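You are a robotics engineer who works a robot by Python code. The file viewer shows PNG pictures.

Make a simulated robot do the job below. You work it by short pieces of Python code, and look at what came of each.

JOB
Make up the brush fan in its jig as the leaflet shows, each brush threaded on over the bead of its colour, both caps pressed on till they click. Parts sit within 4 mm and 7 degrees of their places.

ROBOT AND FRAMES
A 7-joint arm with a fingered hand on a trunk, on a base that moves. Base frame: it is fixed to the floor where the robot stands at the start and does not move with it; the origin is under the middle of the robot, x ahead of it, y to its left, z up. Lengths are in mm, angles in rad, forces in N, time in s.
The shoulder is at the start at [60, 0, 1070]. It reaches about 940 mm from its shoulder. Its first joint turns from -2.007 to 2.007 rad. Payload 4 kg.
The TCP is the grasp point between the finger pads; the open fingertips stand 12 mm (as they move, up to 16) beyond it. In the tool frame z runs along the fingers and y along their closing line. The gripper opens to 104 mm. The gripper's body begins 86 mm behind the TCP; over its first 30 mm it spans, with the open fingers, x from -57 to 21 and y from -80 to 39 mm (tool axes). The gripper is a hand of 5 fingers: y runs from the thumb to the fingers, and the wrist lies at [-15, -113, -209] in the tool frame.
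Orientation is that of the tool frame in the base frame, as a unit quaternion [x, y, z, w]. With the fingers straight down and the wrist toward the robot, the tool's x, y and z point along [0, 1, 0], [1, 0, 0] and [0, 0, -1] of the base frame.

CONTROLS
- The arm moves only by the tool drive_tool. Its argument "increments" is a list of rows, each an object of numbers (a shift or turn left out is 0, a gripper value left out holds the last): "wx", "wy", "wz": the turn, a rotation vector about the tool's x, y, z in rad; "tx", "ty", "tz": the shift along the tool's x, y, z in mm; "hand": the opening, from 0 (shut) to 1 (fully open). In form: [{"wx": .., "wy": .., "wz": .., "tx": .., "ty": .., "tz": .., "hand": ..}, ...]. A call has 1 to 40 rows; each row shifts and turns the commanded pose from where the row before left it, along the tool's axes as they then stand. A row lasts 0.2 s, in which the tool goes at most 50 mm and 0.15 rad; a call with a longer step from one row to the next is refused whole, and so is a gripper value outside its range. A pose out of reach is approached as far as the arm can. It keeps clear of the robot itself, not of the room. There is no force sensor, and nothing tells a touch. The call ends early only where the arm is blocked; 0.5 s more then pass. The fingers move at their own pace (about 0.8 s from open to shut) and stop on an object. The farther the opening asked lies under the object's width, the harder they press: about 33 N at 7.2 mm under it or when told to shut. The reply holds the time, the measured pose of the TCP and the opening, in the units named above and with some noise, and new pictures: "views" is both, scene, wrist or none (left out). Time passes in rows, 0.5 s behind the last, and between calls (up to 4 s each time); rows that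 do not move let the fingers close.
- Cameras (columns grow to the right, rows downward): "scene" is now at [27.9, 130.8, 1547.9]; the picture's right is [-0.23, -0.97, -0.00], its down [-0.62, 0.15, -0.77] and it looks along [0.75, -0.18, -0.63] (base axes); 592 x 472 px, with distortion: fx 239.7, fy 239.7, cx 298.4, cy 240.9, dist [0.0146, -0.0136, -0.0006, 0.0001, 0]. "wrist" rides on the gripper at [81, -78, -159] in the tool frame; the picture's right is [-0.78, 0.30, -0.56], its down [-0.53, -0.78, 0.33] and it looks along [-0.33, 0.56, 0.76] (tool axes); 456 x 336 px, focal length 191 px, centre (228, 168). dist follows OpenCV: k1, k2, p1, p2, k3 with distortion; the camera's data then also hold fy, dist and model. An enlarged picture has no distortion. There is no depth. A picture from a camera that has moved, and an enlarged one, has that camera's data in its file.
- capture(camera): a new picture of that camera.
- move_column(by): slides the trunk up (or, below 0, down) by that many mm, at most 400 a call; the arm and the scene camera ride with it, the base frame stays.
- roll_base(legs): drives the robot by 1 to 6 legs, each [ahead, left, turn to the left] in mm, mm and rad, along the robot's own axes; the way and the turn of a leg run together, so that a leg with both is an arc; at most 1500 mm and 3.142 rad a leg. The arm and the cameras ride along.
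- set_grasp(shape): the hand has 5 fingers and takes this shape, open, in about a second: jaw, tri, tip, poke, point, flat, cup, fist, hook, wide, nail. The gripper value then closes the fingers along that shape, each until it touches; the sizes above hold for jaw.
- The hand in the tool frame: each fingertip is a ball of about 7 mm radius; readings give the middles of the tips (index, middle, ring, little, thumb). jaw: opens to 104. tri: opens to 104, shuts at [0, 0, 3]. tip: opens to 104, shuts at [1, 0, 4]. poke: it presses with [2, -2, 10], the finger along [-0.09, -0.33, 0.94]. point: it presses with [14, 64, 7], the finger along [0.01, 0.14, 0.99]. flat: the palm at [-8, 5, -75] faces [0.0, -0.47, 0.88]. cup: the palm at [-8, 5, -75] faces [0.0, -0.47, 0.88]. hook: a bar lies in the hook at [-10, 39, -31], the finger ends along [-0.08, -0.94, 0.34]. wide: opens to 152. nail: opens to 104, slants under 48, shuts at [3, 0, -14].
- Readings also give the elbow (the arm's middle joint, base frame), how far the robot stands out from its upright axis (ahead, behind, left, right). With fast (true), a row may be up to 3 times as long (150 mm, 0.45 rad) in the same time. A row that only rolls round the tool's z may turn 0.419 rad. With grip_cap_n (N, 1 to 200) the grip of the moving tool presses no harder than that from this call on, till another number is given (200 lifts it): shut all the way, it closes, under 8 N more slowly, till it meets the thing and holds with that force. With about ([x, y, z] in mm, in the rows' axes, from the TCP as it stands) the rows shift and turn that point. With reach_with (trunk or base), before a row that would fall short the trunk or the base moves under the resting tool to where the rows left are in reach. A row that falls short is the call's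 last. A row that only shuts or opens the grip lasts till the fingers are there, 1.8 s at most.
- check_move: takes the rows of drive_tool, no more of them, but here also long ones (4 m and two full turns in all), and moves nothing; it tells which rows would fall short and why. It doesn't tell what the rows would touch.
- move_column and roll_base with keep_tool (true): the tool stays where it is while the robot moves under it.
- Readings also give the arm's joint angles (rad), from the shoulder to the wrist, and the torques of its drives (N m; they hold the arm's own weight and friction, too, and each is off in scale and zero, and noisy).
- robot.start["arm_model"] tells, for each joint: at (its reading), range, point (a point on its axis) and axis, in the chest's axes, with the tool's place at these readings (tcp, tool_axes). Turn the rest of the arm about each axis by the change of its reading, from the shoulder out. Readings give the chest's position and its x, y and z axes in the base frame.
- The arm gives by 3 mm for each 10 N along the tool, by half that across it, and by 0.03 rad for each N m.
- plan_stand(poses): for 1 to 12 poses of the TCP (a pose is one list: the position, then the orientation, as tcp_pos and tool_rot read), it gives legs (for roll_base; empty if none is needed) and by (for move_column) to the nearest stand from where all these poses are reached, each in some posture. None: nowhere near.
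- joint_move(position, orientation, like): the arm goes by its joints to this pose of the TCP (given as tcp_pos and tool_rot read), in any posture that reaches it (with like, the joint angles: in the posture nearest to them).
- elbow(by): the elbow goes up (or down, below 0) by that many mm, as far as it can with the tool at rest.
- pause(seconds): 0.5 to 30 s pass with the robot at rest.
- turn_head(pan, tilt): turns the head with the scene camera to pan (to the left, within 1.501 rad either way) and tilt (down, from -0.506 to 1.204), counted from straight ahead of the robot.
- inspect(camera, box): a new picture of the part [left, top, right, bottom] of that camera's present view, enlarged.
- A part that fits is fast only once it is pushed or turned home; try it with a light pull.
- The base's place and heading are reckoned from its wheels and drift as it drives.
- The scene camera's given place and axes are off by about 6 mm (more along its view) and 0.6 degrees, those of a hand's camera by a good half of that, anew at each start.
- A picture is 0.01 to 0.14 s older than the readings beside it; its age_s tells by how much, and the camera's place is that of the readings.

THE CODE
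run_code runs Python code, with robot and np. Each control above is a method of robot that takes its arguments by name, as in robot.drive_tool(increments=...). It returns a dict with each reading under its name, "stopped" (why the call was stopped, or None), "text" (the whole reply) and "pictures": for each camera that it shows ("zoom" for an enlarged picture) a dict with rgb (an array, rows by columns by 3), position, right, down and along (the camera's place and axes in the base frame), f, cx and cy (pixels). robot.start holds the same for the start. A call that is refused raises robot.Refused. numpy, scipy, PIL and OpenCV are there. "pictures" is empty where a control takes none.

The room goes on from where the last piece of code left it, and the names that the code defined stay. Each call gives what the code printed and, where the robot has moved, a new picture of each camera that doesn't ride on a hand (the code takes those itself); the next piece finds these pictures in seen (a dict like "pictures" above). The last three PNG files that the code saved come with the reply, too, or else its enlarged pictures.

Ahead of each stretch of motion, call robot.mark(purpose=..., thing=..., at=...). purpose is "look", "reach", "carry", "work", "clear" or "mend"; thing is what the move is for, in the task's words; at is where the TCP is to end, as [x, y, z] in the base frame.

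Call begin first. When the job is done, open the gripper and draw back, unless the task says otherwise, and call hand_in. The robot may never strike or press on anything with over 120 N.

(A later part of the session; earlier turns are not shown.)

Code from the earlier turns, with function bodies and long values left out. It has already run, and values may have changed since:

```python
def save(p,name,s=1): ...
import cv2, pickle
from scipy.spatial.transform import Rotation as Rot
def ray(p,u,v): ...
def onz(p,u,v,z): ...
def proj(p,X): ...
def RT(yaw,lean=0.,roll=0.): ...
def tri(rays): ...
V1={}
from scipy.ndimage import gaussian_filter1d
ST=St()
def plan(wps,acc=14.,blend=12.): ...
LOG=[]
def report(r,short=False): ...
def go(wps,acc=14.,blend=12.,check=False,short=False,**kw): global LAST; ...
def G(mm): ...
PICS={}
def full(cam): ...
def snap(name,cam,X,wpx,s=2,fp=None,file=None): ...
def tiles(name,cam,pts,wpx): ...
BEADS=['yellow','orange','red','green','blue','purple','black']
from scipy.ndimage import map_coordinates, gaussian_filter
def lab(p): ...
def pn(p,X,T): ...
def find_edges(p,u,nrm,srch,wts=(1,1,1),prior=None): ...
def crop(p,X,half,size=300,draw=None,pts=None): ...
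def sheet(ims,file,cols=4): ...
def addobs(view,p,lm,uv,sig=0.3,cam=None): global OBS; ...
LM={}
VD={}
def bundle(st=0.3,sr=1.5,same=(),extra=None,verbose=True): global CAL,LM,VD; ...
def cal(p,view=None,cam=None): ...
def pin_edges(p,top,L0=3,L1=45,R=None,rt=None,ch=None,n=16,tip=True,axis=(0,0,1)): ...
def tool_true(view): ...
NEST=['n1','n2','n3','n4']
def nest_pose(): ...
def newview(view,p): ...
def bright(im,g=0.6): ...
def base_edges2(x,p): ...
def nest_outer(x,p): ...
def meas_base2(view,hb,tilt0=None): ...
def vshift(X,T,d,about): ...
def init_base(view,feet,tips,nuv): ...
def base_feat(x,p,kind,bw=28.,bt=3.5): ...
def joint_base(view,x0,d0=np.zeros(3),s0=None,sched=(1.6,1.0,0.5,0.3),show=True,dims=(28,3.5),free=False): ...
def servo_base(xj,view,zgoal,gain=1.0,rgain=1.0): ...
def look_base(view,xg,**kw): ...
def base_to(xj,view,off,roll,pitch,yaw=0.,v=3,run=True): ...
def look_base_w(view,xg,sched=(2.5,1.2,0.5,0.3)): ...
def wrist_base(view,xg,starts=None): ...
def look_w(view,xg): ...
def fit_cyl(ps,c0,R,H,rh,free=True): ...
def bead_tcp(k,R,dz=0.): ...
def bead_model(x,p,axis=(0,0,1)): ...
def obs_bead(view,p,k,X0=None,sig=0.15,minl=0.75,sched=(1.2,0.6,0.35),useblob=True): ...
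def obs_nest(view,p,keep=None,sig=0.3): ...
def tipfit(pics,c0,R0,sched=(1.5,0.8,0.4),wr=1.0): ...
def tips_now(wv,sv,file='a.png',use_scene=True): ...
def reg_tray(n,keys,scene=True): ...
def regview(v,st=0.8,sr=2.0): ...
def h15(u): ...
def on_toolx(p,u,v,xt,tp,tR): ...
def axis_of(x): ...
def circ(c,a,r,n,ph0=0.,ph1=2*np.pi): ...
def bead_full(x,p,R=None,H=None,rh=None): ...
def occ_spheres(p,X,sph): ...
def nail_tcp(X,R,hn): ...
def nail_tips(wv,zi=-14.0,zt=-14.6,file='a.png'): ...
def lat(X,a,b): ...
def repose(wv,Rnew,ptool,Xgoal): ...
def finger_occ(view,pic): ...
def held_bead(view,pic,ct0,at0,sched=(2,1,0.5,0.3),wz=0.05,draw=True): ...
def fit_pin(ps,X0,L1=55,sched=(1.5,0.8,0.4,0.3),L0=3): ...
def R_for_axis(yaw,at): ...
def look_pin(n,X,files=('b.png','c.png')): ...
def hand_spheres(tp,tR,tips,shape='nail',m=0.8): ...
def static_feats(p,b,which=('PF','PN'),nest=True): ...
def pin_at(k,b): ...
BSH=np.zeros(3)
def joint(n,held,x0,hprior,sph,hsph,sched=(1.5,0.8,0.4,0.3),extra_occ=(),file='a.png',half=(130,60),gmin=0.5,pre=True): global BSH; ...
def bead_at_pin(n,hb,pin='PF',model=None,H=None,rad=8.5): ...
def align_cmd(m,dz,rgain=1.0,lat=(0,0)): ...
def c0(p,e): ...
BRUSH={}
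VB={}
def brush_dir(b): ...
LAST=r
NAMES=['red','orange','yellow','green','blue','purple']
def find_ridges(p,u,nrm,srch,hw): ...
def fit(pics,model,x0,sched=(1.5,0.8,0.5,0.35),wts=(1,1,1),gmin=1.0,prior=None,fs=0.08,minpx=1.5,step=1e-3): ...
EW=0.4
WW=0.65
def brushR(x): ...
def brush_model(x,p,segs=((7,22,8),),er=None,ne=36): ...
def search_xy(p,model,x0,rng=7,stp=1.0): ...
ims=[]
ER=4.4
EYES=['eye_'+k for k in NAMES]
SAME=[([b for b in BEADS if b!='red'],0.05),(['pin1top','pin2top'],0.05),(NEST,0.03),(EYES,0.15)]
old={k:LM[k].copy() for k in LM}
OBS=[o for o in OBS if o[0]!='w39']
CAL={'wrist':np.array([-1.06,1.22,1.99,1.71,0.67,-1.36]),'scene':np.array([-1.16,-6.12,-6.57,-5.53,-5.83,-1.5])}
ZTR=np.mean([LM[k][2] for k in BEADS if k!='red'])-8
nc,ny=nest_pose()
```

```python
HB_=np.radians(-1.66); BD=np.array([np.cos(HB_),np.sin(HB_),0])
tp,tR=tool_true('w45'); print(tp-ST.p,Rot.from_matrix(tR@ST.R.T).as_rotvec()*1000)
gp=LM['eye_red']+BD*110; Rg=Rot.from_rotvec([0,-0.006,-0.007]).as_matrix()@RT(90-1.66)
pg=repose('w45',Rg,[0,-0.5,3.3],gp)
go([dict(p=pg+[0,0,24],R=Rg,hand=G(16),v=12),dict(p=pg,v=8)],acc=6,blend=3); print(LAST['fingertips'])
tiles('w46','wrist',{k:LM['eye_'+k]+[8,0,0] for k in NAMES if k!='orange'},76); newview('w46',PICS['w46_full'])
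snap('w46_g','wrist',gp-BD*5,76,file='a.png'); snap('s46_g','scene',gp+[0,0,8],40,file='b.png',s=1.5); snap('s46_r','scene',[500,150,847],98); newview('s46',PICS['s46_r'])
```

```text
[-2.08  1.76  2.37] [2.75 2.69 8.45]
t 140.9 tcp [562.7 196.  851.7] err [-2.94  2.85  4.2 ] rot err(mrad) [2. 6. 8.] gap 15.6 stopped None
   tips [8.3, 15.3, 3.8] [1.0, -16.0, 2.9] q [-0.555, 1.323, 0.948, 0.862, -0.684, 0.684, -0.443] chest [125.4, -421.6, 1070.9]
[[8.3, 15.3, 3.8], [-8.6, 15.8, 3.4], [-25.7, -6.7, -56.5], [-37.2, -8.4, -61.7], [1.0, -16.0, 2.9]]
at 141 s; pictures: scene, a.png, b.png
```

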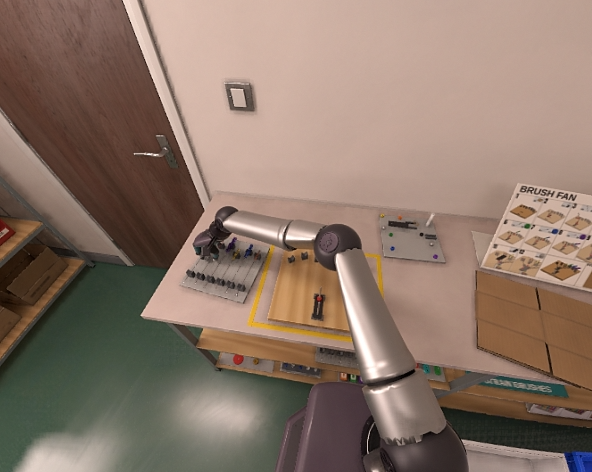

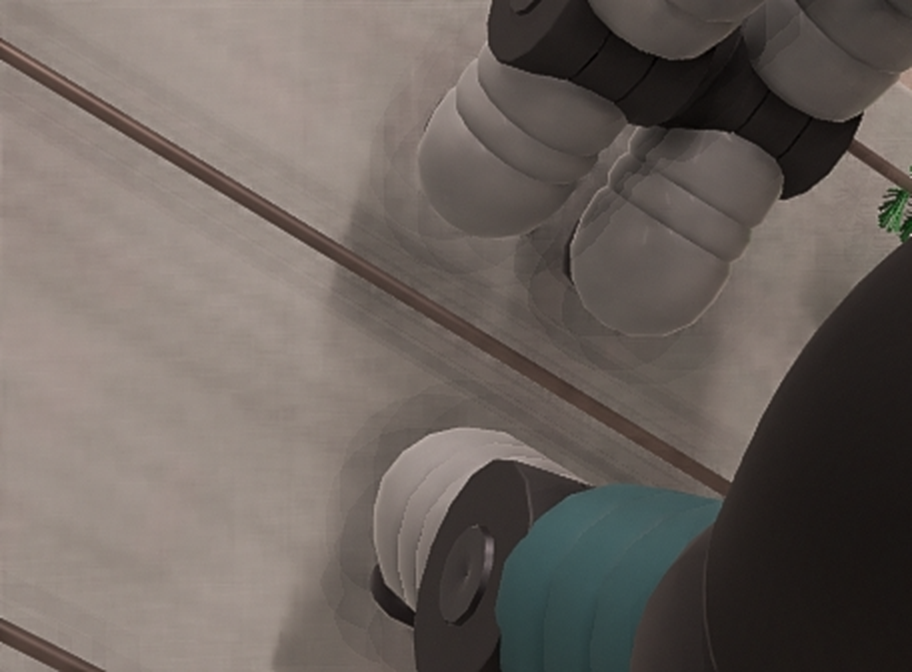

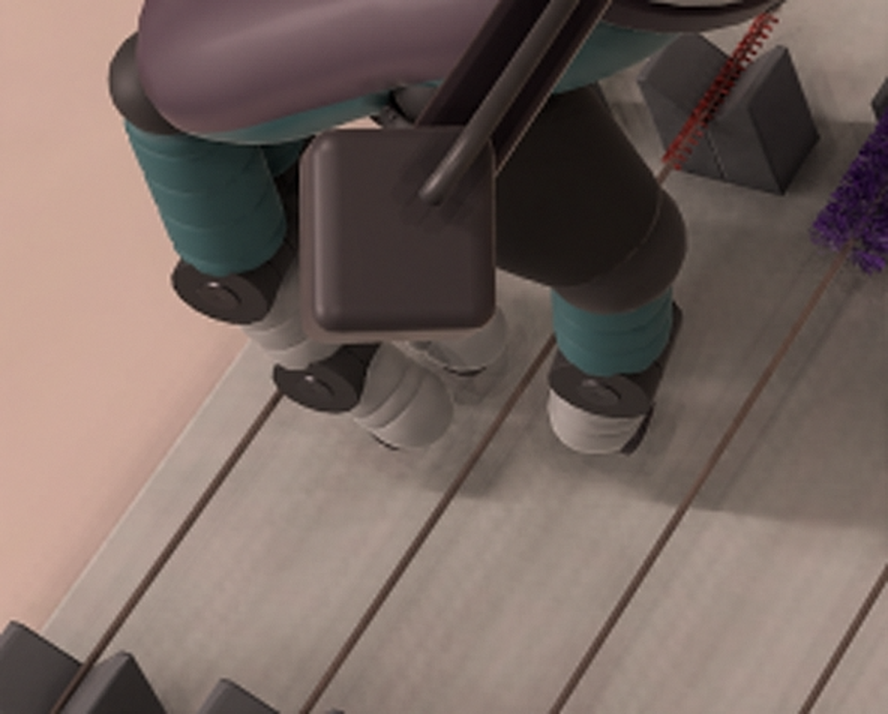

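```python
import inspect as _i
names=['RT','go','grip','report','snap','tiles','zoom','full','cal','newview','addobs','regview','tool_true','repose','fit','brush_model','brushR','tipfit','tips_now','hand_spheres','look_pin','pin_at','joint','bead_at_pin','align_cmd','R_for_axis','held_bead','static_feats']
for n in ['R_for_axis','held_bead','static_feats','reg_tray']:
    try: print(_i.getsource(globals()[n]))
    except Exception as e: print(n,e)
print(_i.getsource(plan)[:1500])
print({k:np.round(v,1) for k,v in LM.items() if k.startswith('eye')},BD,ER,EW,WW,VB,BSH,gp)
save(PICS['w46_full'],'a.png',2); save(PICS['w46_g'],'b.png',2); save(PICS['s46_g'],'c.png',2)
```

```text
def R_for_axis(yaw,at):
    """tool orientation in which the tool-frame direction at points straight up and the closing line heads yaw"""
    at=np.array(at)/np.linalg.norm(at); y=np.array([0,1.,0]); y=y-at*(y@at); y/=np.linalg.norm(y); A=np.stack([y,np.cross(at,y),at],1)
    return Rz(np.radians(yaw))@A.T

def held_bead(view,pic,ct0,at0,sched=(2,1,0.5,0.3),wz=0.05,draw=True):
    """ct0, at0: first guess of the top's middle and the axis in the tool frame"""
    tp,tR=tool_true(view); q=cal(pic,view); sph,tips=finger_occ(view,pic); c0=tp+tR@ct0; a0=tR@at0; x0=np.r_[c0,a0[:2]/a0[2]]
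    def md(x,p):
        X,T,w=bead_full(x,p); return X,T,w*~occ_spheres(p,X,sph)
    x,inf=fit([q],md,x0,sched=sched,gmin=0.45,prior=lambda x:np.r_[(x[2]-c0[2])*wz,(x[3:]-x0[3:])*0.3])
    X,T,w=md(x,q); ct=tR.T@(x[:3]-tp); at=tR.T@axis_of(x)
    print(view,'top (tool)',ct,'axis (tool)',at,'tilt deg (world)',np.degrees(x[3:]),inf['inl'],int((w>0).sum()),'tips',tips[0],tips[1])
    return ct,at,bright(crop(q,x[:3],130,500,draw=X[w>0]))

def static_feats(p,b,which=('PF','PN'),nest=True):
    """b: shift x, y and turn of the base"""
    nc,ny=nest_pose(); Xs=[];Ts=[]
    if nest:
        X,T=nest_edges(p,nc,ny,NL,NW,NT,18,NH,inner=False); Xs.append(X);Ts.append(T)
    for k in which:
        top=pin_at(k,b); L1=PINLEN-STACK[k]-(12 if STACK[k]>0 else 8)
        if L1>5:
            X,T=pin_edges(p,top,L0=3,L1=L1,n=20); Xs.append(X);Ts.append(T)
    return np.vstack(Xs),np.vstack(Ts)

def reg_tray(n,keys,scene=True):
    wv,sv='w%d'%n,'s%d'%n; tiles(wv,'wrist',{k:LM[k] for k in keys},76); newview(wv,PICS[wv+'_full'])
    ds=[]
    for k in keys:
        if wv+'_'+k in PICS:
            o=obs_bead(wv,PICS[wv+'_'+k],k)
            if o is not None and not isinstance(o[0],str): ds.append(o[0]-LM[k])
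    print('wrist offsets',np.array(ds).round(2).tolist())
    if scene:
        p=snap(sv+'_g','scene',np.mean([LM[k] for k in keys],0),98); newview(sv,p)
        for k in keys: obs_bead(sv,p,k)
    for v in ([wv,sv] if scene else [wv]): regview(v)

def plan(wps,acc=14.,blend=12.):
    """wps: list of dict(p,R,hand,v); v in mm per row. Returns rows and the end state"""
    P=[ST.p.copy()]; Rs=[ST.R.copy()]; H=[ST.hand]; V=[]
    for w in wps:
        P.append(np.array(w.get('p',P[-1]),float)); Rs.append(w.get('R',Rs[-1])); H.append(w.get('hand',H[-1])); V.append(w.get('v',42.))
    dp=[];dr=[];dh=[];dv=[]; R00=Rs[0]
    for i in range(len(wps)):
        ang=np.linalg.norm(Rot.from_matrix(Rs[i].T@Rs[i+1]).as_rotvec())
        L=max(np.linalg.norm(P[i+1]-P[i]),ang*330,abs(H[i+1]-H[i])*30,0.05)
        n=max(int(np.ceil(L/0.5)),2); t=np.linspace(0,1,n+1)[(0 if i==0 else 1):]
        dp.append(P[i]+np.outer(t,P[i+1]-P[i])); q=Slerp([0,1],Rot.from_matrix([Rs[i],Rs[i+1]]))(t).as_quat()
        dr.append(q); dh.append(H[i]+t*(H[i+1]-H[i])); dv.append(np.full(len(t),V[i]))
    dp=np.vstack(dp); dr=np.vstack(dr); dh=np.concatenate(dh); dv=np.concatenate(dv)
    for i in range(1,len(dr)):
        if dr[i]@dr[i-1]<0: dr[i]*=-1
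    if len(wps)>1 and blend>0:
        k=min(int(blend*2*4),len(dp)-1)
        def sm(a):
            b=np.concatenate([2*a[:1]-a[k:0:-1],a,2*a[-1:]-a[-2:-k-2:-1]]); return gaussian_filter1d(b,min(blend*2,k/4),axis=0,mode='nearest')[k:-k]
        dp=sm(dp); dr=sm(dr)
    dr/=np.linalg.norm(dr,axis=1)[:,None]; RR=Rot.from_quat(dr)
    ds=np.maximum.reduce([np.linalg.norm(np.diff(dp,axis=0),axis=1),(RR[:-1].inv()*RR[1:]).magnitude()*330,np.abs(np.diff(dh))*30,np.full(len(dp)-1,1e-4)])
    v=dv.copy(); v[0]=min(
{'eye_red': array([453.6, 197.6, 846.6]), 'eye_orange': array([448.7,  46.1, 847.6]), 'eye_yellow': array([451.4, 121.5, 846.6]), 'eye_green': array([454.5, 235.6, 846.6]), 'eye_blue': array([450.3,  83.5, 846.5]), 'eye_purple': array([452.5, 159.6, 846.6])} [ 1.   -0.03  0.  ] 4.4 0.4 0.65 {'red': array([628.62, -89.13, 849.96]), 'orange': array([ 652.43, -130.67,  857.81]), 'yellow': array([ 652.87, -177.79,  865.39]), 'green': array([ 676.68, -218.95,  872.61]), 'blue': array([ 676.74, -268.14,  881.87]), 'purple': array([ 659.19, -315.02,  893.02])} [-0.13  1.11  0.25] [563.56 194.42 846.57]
at 141 s; pictures: a.png, b.png, c.png
```

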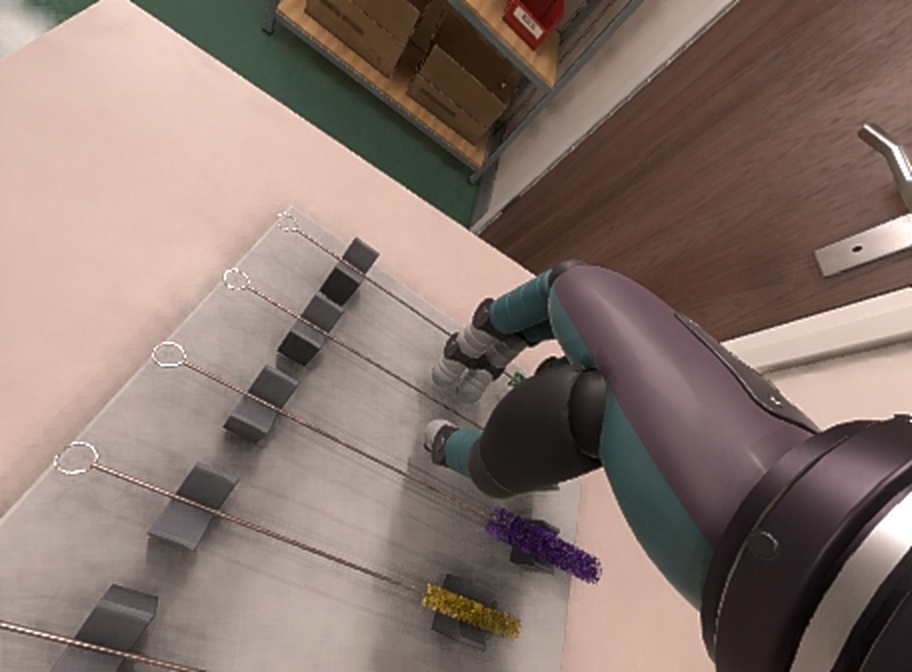

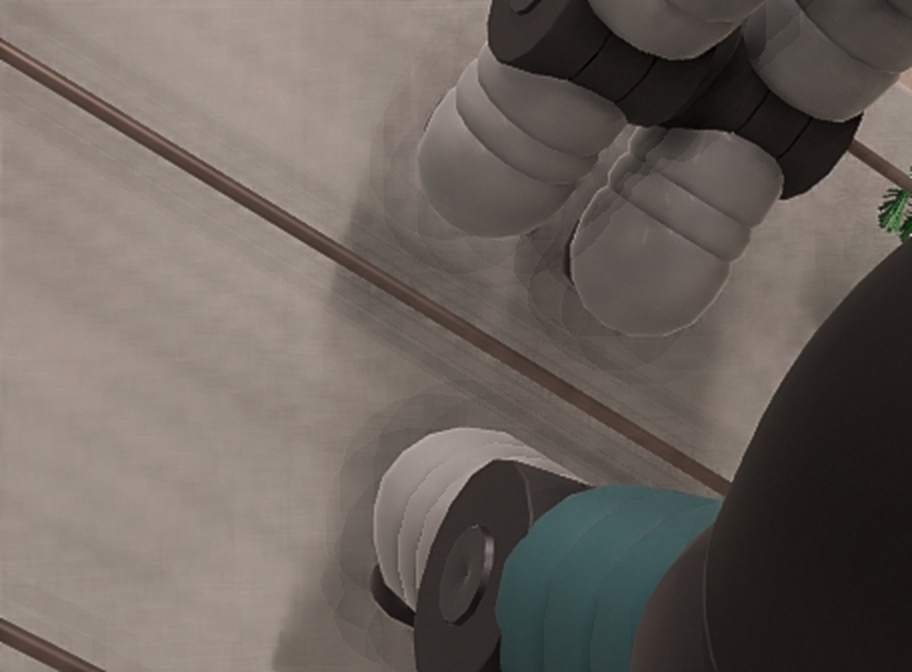

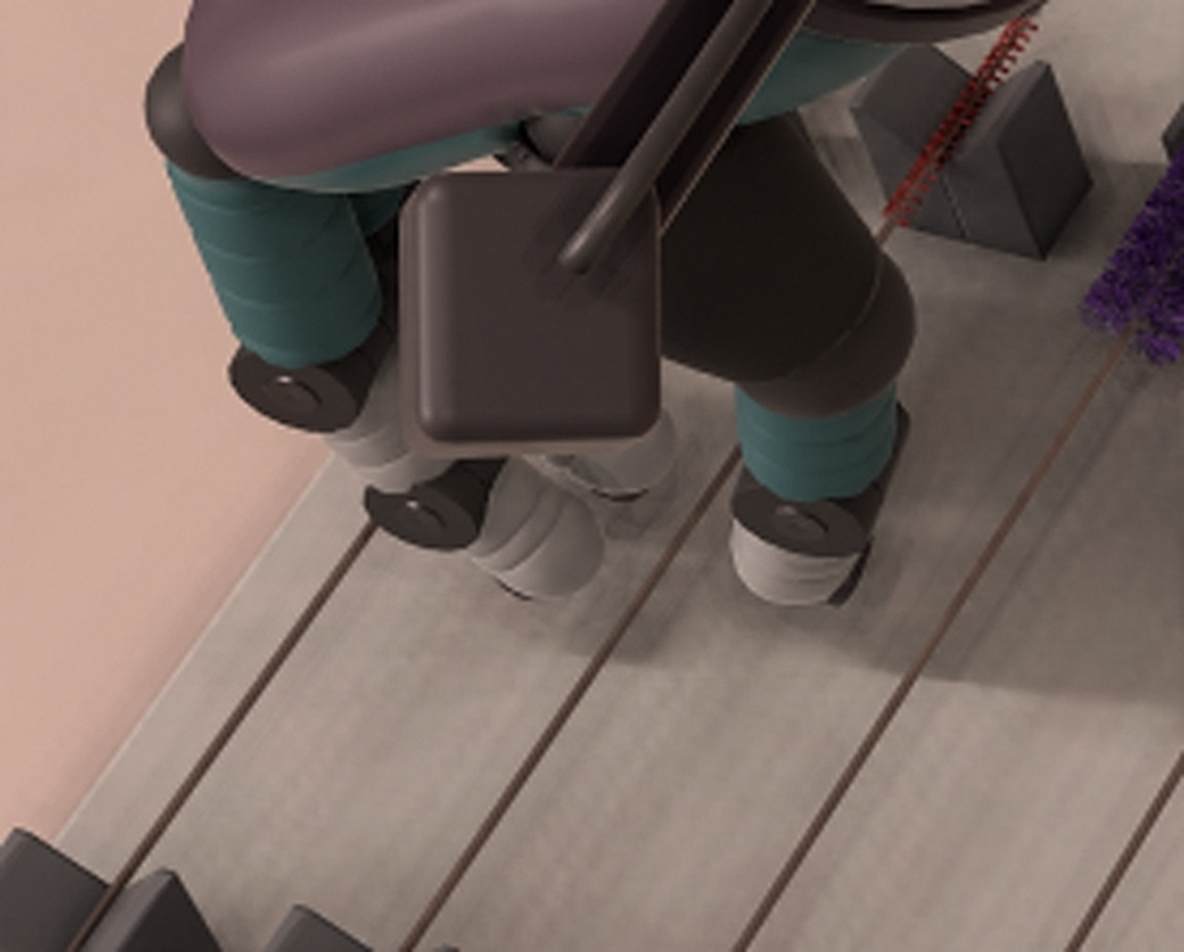

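```python
hd=np.arctan2(BD[1],BD[0])
def obs_eye(view,pic,k,sig=0.3,segs=((7,22,8),),rng=5):
    q=cal(pic,view); x0=np.r_[LM['eye_'+k],hd,0,0]
    md=lambda x,p:brush_model(x,p,segs)
    x1,sc=search_xy(q,md,x0,rng=rng)
    x,inf=fit([q],md,x1,sched=(0.8,0.5),gmin=0.4,prior=lambda x:np.r_[(x[2]-x0[2])*1.0,(x[3:]-x0[3:])*20])
    if inf['inl']>0.5*inf['n']: addobs(view,pic,'eye_'+k,proj(q,x[:3]),sig)
    return x,inf,bright(crop(q,x[:3],110,300,draw=md(x,q)[0]))
ims=[]
for k in ['green','red','purple','yellow']:
    x,inf,im=obs_eye('w46',PICS['w46_'+k],k); print(k,x[:3]-LM['eye_'+k],inf['per']); ims.append(im)
regview('w46')
tp,tR=tool_true('w46'); print(tp,tp-ST.p,np.degrees(Rot.from_matrix(tR@ST.R.T).as_rotvec()))
sheet(ims,'a.png',4)
ft=np.array(LAST['fingertips'])
pw=cal(PICS['w46_g'],'w46'); ps=cal(PICS['s46_g'],'s46')
ims=[];cs=[]
for j,ax,R0 in ((0,[0,-0.6,0.8],6.8),(1,[0,-0.6,0.8],6.8),(4,[0,0.6,0.8],8.0)):
    c=tp+tR@ft[j]; pp=[pw,ps] if j!=1 else [pw]
    for p in pp: p['_ax']=tR@np.array(ax)
    x,inf,md=tipfit(pp,c,R0); print(j,x,'tool',tR.T@(x[:3]-tp),inf['per']); cs.append(x[:3])
    ims+=[bright(crop(p,c,hh,300,draw=md(x,p)[0])) for p,hh in zip(pp,(90,70))]
# wire
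def wm(x,p):
    s=np.linspace(75,112,16); X=LM['eye_red']+np.outer(s,BD)+[0,x[0],x[1]]; return X,np.tile(BD,(16,1)),np.ones(16),np.full(16,WW)
x,inf=fit([pw,ps],wm,[0,0],sched=(2,1,0.5),gmin=0.4); print('wire',x,inf['per'])
sheet(ims,'b.png',5)
```

```text
green [ 0.11  0.2  -0.02] [(23, 44)]
red [-0.09 -0.05 -0.02] [(27, 44)]
purple [-0.01 -0.26 -0.03] [(29, 44)]
yellow [ 0.25 -0.51 -0.04] [(17, 44)]
reg w46 [-0.2   0.58 -0.85 -0.41 -0.42  0.99] rms 1.29 3
[563.44 194.78 850.62] [-2.2   1.63  3.12] [0.21 0.22 0.61]
0 [556.63 211.22 844.59   6.73] tool [ 7.23 16.24  6.08] [(23, 24), (19, 24)]
1 [573.13 209.82 845.56   6.69] tool [-9.3  15.25  5.13] [(21, 24)]
4 [564.34 180.42 845.83   7.85] tool [ -1.26 -14.35   4.74] [(19, 24), (19, 24)]
wire [ 1.59 -2.85] [(15, 16), (11, 16)]
at 141 s; pictures: a.png, b.png
```

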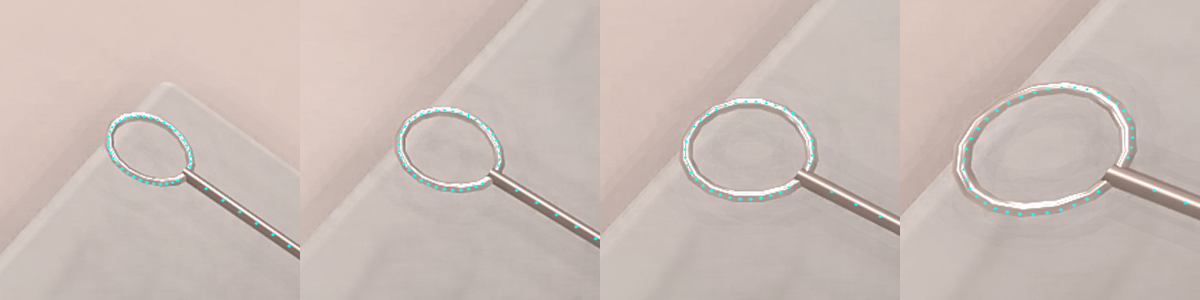

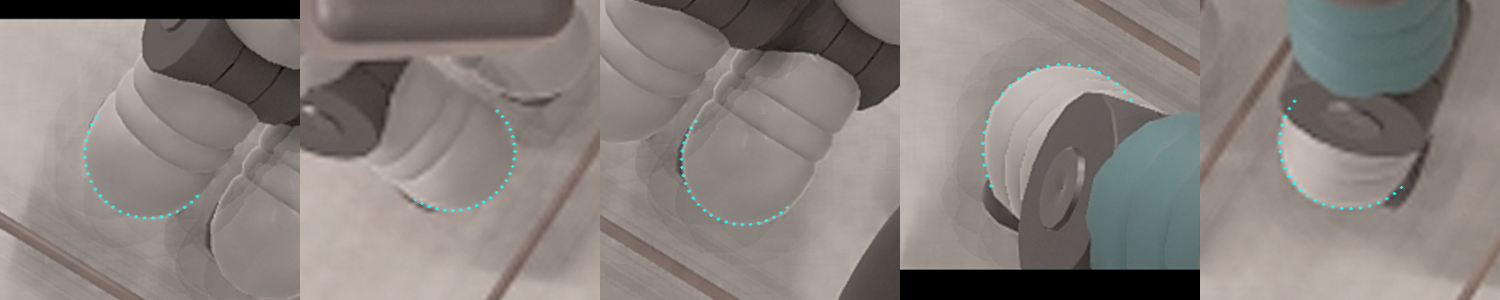

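```python
robot.mark(purpose='reach',thing='red brush',at=[563.5,194.5,849.0])
r=robot.drive_tool(increments=[dict(tz=1.6,ty=-0.2),dict(hand=0.0)],grip_cap_n=5); LAST=r
ST.p=ST.p+ST.R@np.array([0,-0.2,1.6]); ST.hand=0.0
LOG.append((ST.p.copy(),ST.R.copy(),ST.hand,{k:v for k,v in r.items() if k!='pictures'})); report(r)
tiles('w47','wrist',{k:LM['eye_'+k] for k in ['green','red','purple','yellow']},60); newview('w47',PICS['w47_full'])
snap('w47_g','wrist',gp,76,file='b.png'); snap('s47_r','scene',LM['eye_red']+BD*40,98,file='c.png'); newview('s47',PICS['s47_r'])
save(PICS['w47_red'],'a.png',2)
```

```text
t 142.4 tcp [563.7 195.8 848.2] err [-1.94  2.85  2.3 ] rot err(mrad) [2. 6. 8.] gap 0.0 stopped None
   tips [9.2, 2.5, 2.9] [0.0, -4.9, 2.9] q [-0.553, 1.326, 0.946, 0.862, -0.684, 0.681, -0.445] chest [125.3, -421.6, 1070.9]
at 142 s; pictures: scene, b.png, c.png, a.png
```

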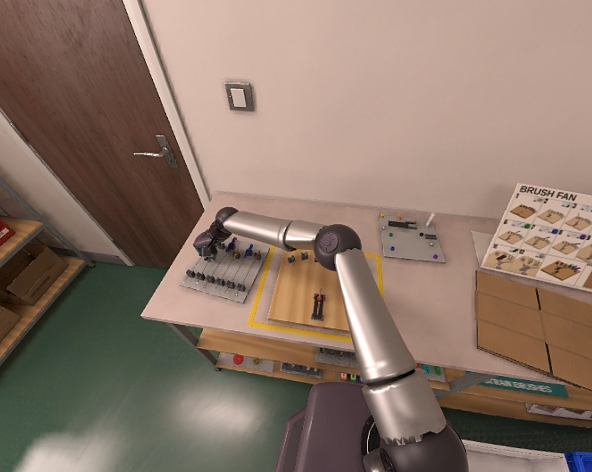

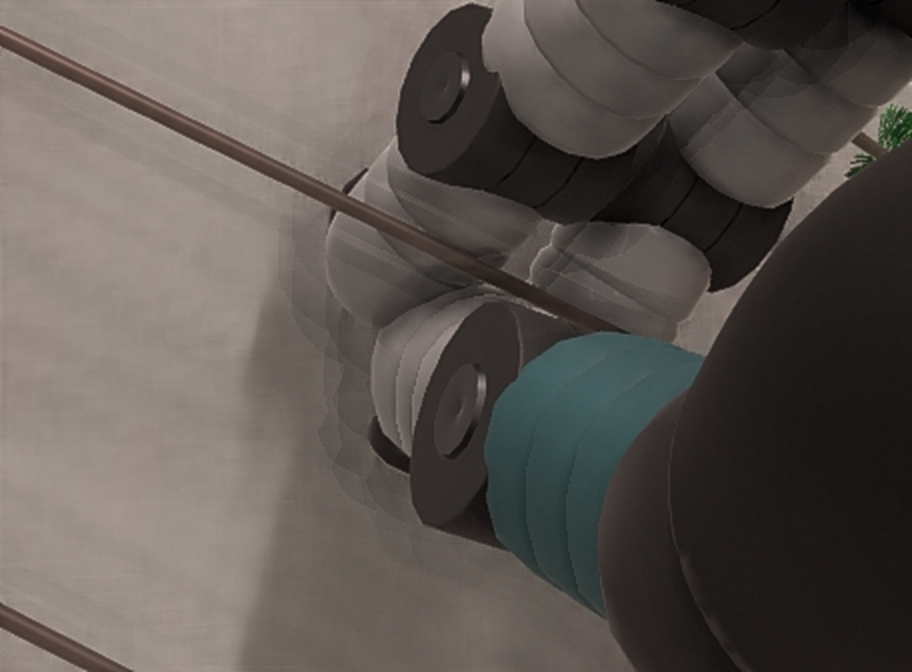

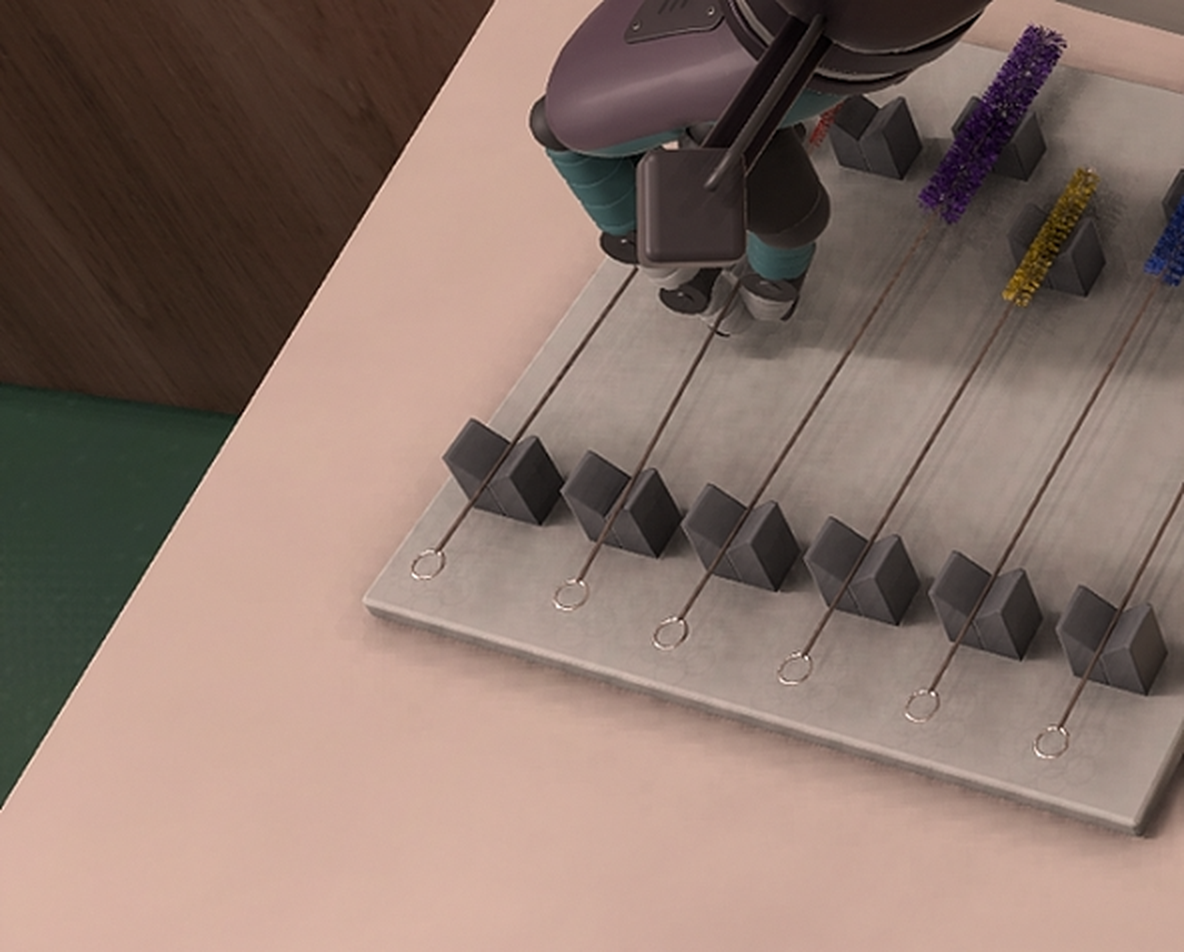

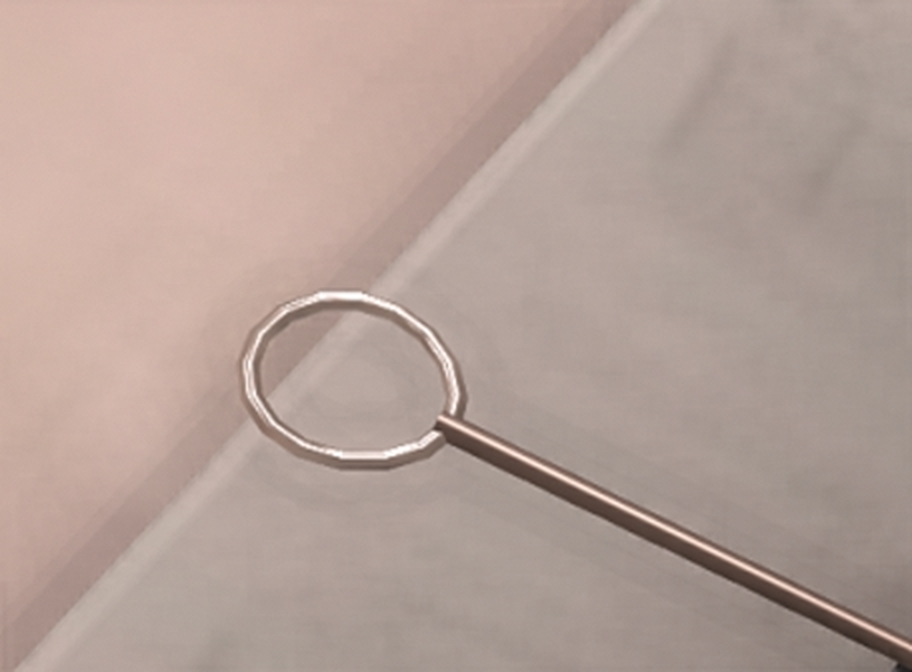

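```python
print(LAST['fingertips'])
for k in ['green','purple','yellow']:
    x,inf,im=obs_eye('w47',PICS['w47_'+k],k); print(k,x[:3]-LM['eye_'+k],inf['per'])
regview('w47'); tp,tR=tool_true('w47'); print(tp,tp-ST.p)
snap('w47_m','wrist',LM['eye_red']+BD*60,190,file='a.png')
snap('s47_g','scene',gp+[0,0,5],40,file='b.png',s=1.5)
snap('s47_h','scene',LM['eye_red']+BD*165+[0,0,10],50,file='c.png',s=1.5)
snap('s47_e','scene',LM['eye_red']+BD*15,50)
pw=[cal(PICS[k],'w47') for k in ('w47_red','w47_g')]; ps=[cal(PICS[k],'s47') for k in ('s47_e','s47_r')]
for s0,p in ((100,pw[1]),):
    for uv in ((0,36),(330,198),(590,325)):
        o,d=ray(p,uv[0]/2,uv[1]/2); print([ (tR.T@(onz(p,uv[0]/2,uv[1]/2,z)-tp)).round(1) for z in (850,853,856)])
```

```text
[[9.2, 2.5, 2.9], [-8.9, 2.7, 2.8], [-24.4, -6.8, -58.2], [-36.6, -7.7, -64.7], [0.0, -4.9, 2.9]]
green [ 0.29  1.51 -0.01] [(26, 44)]
purple [ 0.28  0.87 -0.02] [(31, 44)]
yellow [ 0.61  0.22 -0.03] [(25, 44)]
reg w47 [-0.6  -0.53 -1.69  1.1  -0.74 -3.22] rms 3.61 3
[563.45 194.39 848.1 ] [-2.19  1.44  2.2 ]
[array([47.8, -1.8, -2.1]), array([48.5, -3.3, -5.2]), array([49.1, -4.8, -8.2])]
[array([18.5,  1.1, -2. ]), array([19.7, -0.5, -5. ]), array([20.9, -2. , -8. ])]
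[array([-7.6,  3.7, -1.8]), array([-5.9,  2.1, -4.9]), array([-4.2,  0.6, -7.9])]
at 142 s; pictures: a.png, b.png, c.png
```

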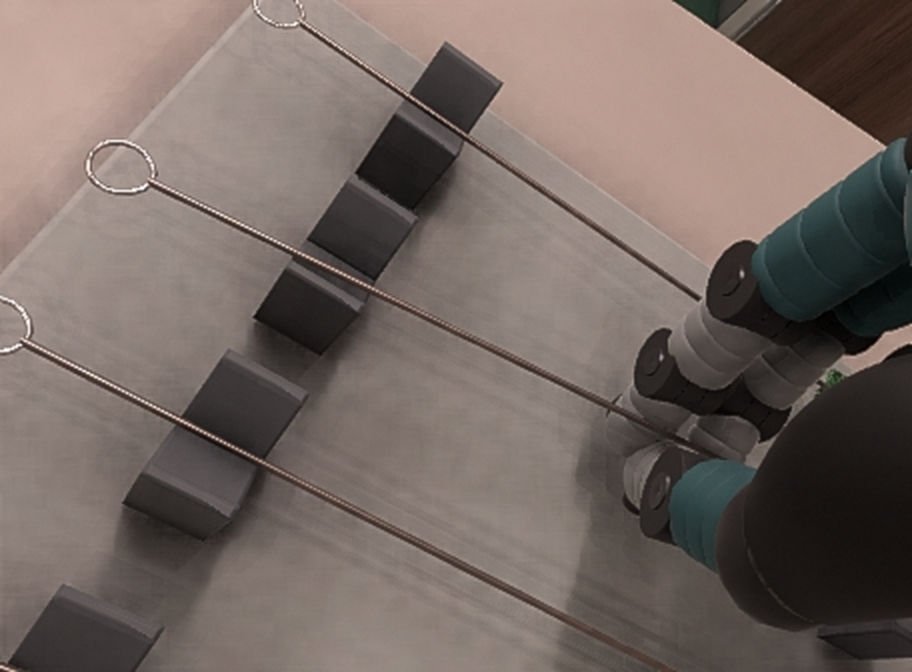

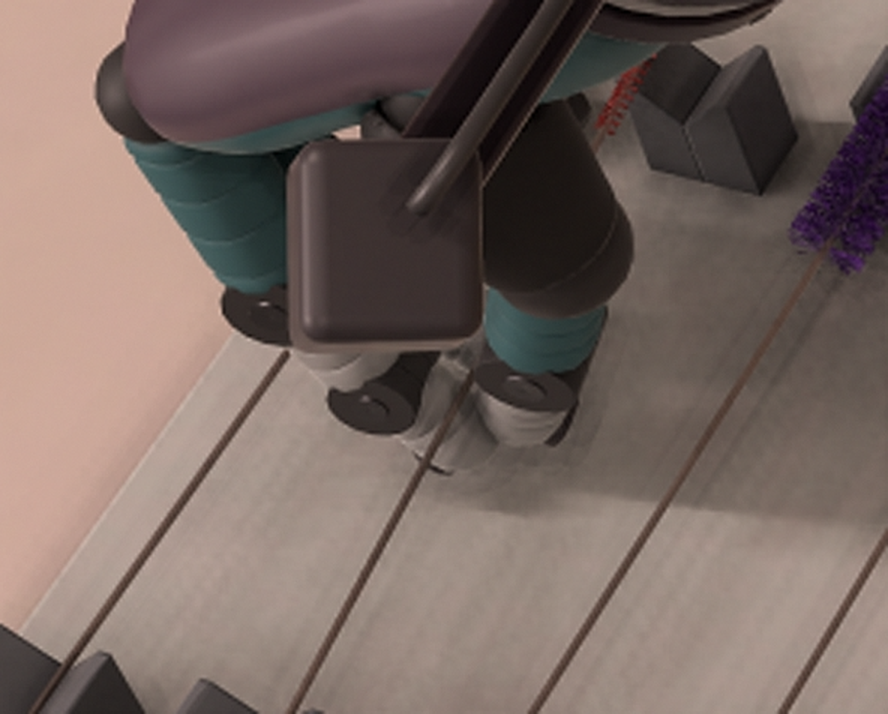

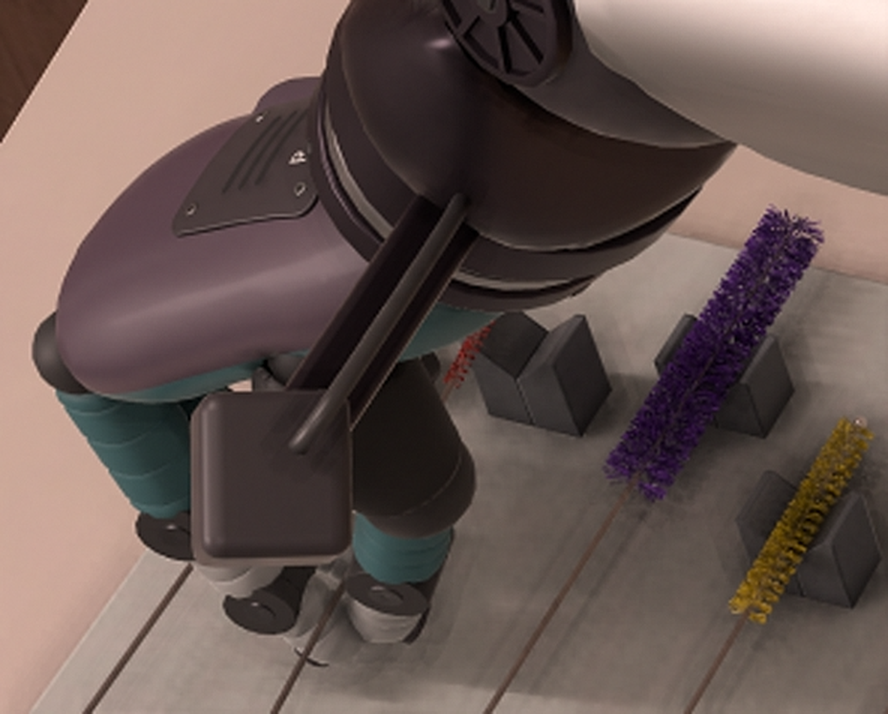

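```python
pw=cal(PICS['w47_red'],'w47'); pe=cal(PICS['s47_e'],'s47'); pw2=cal(PICS['w47_g'],'w47')
def obs_eye(view,pic,k,sig=0.3,segs=((7,22,8),),rng=5):
    q=cal(pic,view); x0=np.r_[LM['eye_'+k],hd,0,0]
    md=lambda x,p:brush_model(x,p,segs)
    x1,sc=search_xy(q,md,x0,rng=rng)
    x,inf=fit([q],md,x1,sched=(0.8,0.5),gmin=0.4,prior=lambda x:np.r_[(x[2]-x0[2])*1.0,(x[3:]-x0[3:])*20])
    if inf['inl']>0.35*inf['n']: addobs(view,pic,'eye_'+k,proj(q,x[:3]),sig)
    return x,inf,bright(crop(q,x[:3],110,300,draw=md(x,q)[0]))
ims=[]
for nm,v in (('w46_red','w46'),('w47_red','w47')):
    q=cal(PICS[nm],v); x0=np.r_[LM['eye_red'],hd,0,0]
    if v=='w47': x0=np.r_[LM['eye_red']+[0,0,-3],hd,0.09,0]
    md=lambda x,p:brush_model(x[:6],p,((6,22,10),),er=x[6])
    x0=np.r_[x0,4.4]
    x1,sc=search_xy(q,md,x0,rng=5)
    x,inf=fit([q],md,x1,sched=(0.8,0.5,0.3),gmin=0.4,prior=lambda x:np.r_[(x[2]-x0[2])*1.0,(x[3:5]-x0[3:5])*[0.5,5],x[5]*0.05])
    print(x[:3],np.degrees(x[3:6]),x[6],inf['per']); ims.append(crop(q,x[:3],70,500,draw=md(x,q)[0]))
ims.append(crop(pe,LM['eye_red'],45,500)); sheet(ims,'a.png',3)
for l in LOG:
    if l[2]<0.12: print(round(l[2]*104,1),l[3].get('shape'),l[3]['finger_gap'],l[3]['fingertips'][0],l[3]['fingertips'][4])
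```

```text
[453.53 197.59 846.57] [-1.32 -0.82 -6.56] 4.405628614149025 [(46, 46)]
[451.27 192.3  843.57] [ 2.34  3.78 -0.01] 4.618834202265197 [(40, 46)]
0 tip 48.8 [0.1, 28.7, 4.1] [0.4, -35.5, 4.0]
0.0 tip 48.8 [0.1, 28.7, 4.1] [0.4, -35.5, 4.0]
0.0 tip 48.7 [0.1, 28.7, 4.1] [-0.7, -35.7, 3.4]
0.0 tip 48.6 [0.1, 28.7, 4.1] [-0.7, -35.7, 3.4]
0.0 tip 48.8 [0.1, 28.7, 4.1] [-0.7, -35.7, 3.4]
0.0 tip 48.8 [0.1, 28.7, 4.1] [-0.7, -35.7, 3.4]
0.0 tip 48.8 [0.1, 28.7, 4.1] [-1.0, -36.4, 3.2]
0.0 tip 49.3 [0.5, 29.4, 2.0] [0.2, -36.5, 3.3]
0.0 tip 49.5 [0.5, 29.4, 2.0] [-0.7, -35.2, 3.0]
0.0 tip 49.5 [0.5, 29.4, 2.0] [-0.1, -35.8, 2.9]
0.0 tip 49.5 [0.5, 29.4, 2.0] [-0.1, -35.8, 2.9]
0.0 tip 48.7 [0.1, 29.3, 4.3] [-0.1, -34.8, 2.9]
0.0 tip 48.5 [0.1, 29.3, 4.3] [-0.1, -34.8, 2.9]
0.0 tip 48.5 [0.1, 29.3, 4.3] [-1.7, -34.6, 2.4]
0.0 tip 48.1 [0.0, 28.1, 3.7] [-0.7, -35.6, 1.0]
0.0 tip 48.2 [0.0, 28.1, 3.7] [-0.7, -35.6, 1.0]
0.0 tip 48.6 [0.2, 28.8, 4.5] [-1.7, -35.8, 2.9]
0.0 tip 47.7 [0.3, 27.8, 5.0] [-0.5, -36.0, 2.9]
0.0 tip 47.5 [0.3, 27.8, 5.0] [-0.5, -36.0, 2.9]
0.0 tip 47.6 [0.3, 27.8, 5.0] [-0.5, -36.0, 2.9]
0.0 tip 47.6 [0.3, 27.8, 5.0] [-0.5, -36.0, 2.9]
0.0 tip 34.4 [1.6, 16.7, 1.8] [-0.3, -22.8, 1.9]
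0.0 tip 0.0 [1.8, 3.8, 4.2] [-1.3, -5.8, 2.7]
0 tip 10.3 [1.3, 10.8, 4.1] [0.6, -12.7, 3.2]
0.0 tip 0.0 [2.9, 3.6, 3.7] [-0.3, -6.8, 2.9]
0 nail 8.5 [3.0, 9.6, -13.2] [3.1, -13.5, -15.3]
0.0 nail 6.6 [2.6, 10.2, -13.1] [3.1, -13.5, -15.3]
0.0 nail 6.5 [2.6, 10.2, -13.1] [2.5, -13.4, -14.4]
0.0 nail 6.5 [2.6, 10.2, -13.1] [2.5, -13.4, -14.4]
0.0 nail 6.5 [2.6, 10.2, -13.1] [2.5, -13.4, -14.4]
0.0 nail 6.5 [2.6, 10.2, -13.1] [2.5, -13.4, -14.4]
0.0 nail 6.6 [2.6, 10.2, -13.1] [2.5, -13.4, -14.4]
0.0 tri 0.0 [9.2, 2.5, 2.9] [0.0, -4.9, 2.9]
at 142 s; pictures: a.png
```

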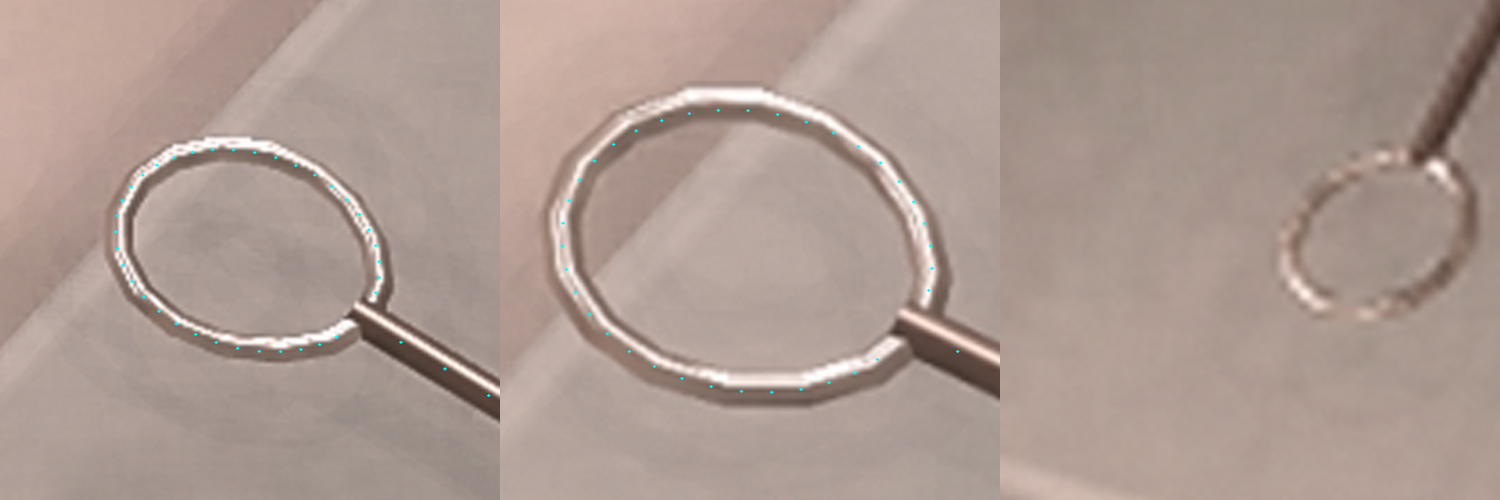

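```python
for k in ['green','purple','yellow']:
    x,inf,im=obs_eye('w47',PICS['w47_'+k],k); print(k,x[:3]-LM['eye_'+k],inf['per'])
OBS=[q for q in OBS if not(q[0]=='w47' and q[1]=='eye_red')]
regview('w47'); tp,tR=tool_true('w47'); print(tp,tp-ST.p)
for k in ['green','purple','yellow','blue']:
    x,inf,im=obs_eye('s47',PICS['s47_r'],k,rng=4); print('scene',k,x[:3]-LM['eye_'+k],inf['per'])
regview('s47')
pw=cal(PICS['w47_red'],'w47'); pe=cal(PICS['s47_e'],'s47'); pw2=cal(PICS['w47_g'],'w47'); pg=cal(PICS['s47_r'],'s47'); pm=cal(PICS['w47_m'],'w47')
md=lambda x,p:brush_model(x,p,((6,22,10),))
x0=np.r_[LM['eye_red']+[0,-3,4],hd,0,0]
xa,_=search_xy(pw,md,x0,rng=6); xb,_=search_xy(pe,md,x0,rng=6)
X,e=tri([ray(pw,*proj(pw,xa[:3])),ray(pe,*proj(pe,xb[:3]))]); print(X,e)
x0=np.r_[X,0.0,0.03,0]
x,inf=fit([pw,pe],md,x0,sched=(0.8,0.5,0.3),gmin=0.4,prior=lambda x:np.r_[(x[3:5]-x0[3:5])*[0.05,0.05],x[5]*0.05]); print(x[:3],np.degrees(x[3:]),inf['per'])
md2=lambda x,p:brush_model(x,p,((6,95,40),))
x,inf=fit([pw,pe,pm,pg,pw2],md2,x,sched=(2,0.8,0.5,0.3),gmin=0.4,prior=lambda x:np.r_[x[5]*0.05]); print(x[:3],np.degrees(x[3:]),inf['per'])
for s in (0,32,101,110,119,175): P=x[:3]+brushR(x)[:,0]*s; print(s,P,tR.T@(P-tp))
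sheet([crop(pm,x[:3]+brushR(x)[:,0]*55,220,600,draw=md2(x,pm)[0]),crop(pg,x[:3]+brushR(x)[:,0]*55,130,600,draw=md2(x,pg)[0])],'a.png',2)
```

```text
green [ 0.07 -0.06 -0.02] [(26, 44)]
purple [-0.14  0.17 -0.03] [(24, 44)]
yellow [ 0.12  0.11 -0.02] [(22, 44)]
reg w47 [-0.59 -0.67 -1.42  0.11 -0.64 -3.38] rms 3.51 3
[563.45 194.24 848.39] [-2.19  1.29  2.49]
scene green [-0.13 -0.11 -0.  ] [(25, 44)]
scene purple [-0.28 -0.29 -0.  ] [(20, 44)]
scene yellow [-0.06 -0.09 -0.  ] [(28, 44)]
scene blue [-0.26 -0.31 -0.  ] [(22, 44)]
reg s47 [ 0.07  0.09  0.03  0.1  -0.12 -0.  ] rms 0.51 4
[453.09 187.45 853.98] [0.08, 0.08]
[453.09 187.68 853.42] [ 4.9  -1.14 -2.39] [(41, 46), (23, 46)]
[453.06 187.7  853.43] [ 4.58 -0.69 -3.43] [(40, 76), (46, 76), (46, 76), (61, 76), (14, 76)]
0 [453.06 187.7  853.43] [110.13  -9.69  -5.61]
32 [484.96 190.25 853.04] [78.33 -6.22 -5.05]
101 [553.73 195.75 852.2 ] [ 9.74  1.25 -3.85]
110 [562.7  196.47 852.09] [ 0.8   2.23 -3.69]
119 [571.67 197.19 851.99] [-8.15  3.21 -3.54]
175 [627.49 201.66 851.31] [-63.81   9.27  -2.56]
at 142 s; pictures: a.png
```

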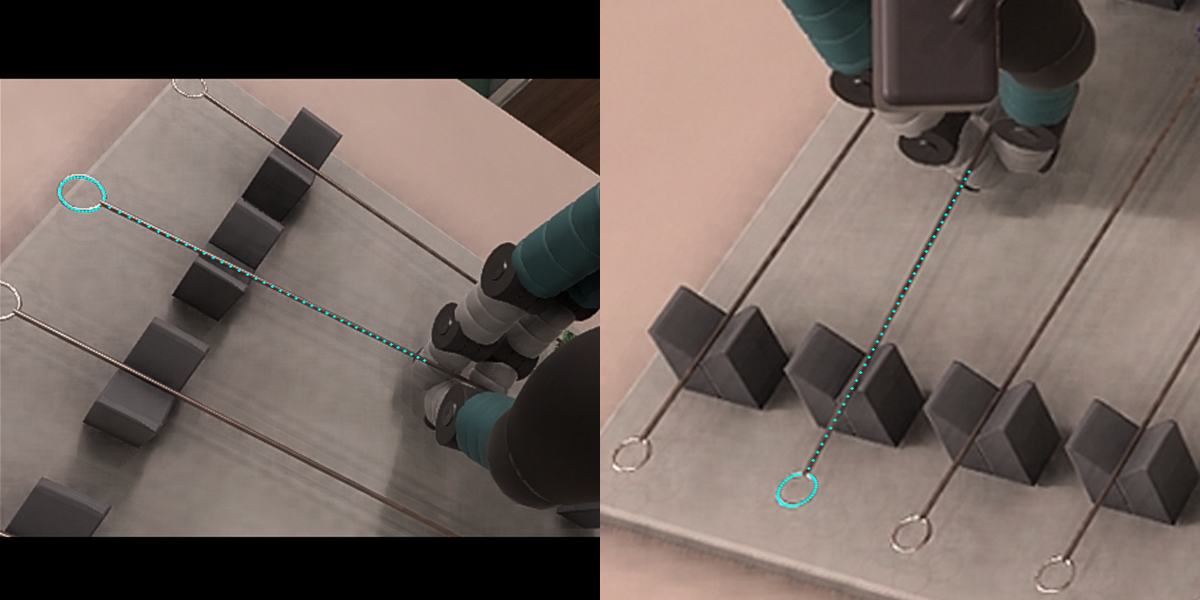

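```python
robot.mark(purpose='mend',thing='red brush',at=[563.5,194.3,848.4])
r=robot.drive_tool(increments=[dict(hand=G(3)),dict(hand=G(7)),dict(hand=G(12))]); LAST=r; ST.hand=G(12)
LOG.append((ST.p.copy(),ST.R.copy(),ST.hand,{k:v for k,v in r.items() if k!='pictures'})); report(r); print(r['fingertips'])
def look_rack(n,k,keys,s=110):
    wv,sv='w%d'%n,'s%d'%n
    tiles(wv,'wrist',{j:LM['eye_'+j] for j in keys},76); newview(wv,PICS[wv+'_full'])
    fw=PICS[wv+'_full']; fs=full('scene'); g=LM['eye_'+k]+BD*s
    snap(wv+'_g','wrist',g,76,fp=fw,file='b.png'); snap(wv+'_m','wrist',LM['eye_'+k]+BD*60,190,fp=fw)
    snap(sv+'_r','scene',LM['eye_'+k]+BD*70,98,fp=fs,file='c.png',s=1.5); snap(sv+'_e','scene',LM['eye_'+k]+BD*15,50,fp=fs); newview(sv,PICS[sv+'_r'])
look_rack(48,'red',['green','red','purple','yellow']); save(PICS['w48_m'],'a.png',2)
```

```text
t 143.7 tcp [563.7 195.8 848.2] err [-1.94  2.85  2.3 ] rot err(mrad) [2. 6. 8.] gap 11.4 stopped None
   tips [9.3, 13.1, 4.0] [0.0, -13.2, 2.7] q [-0.553, 1.326, 0.946, 0.862, -0.684, 0.681, -0.445] chest [125.3, -421.6, 1070.9]
[[9.3, 13.1, 4.0], [-8.6, 13.4, 3.7], [-25.4, -7.3, -55.0], [-37.0, -8.1, -61.5], [0.0, -13.2, 2.7]]
at 144 s; pictures: scene, b.png, c.png, a.png
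```

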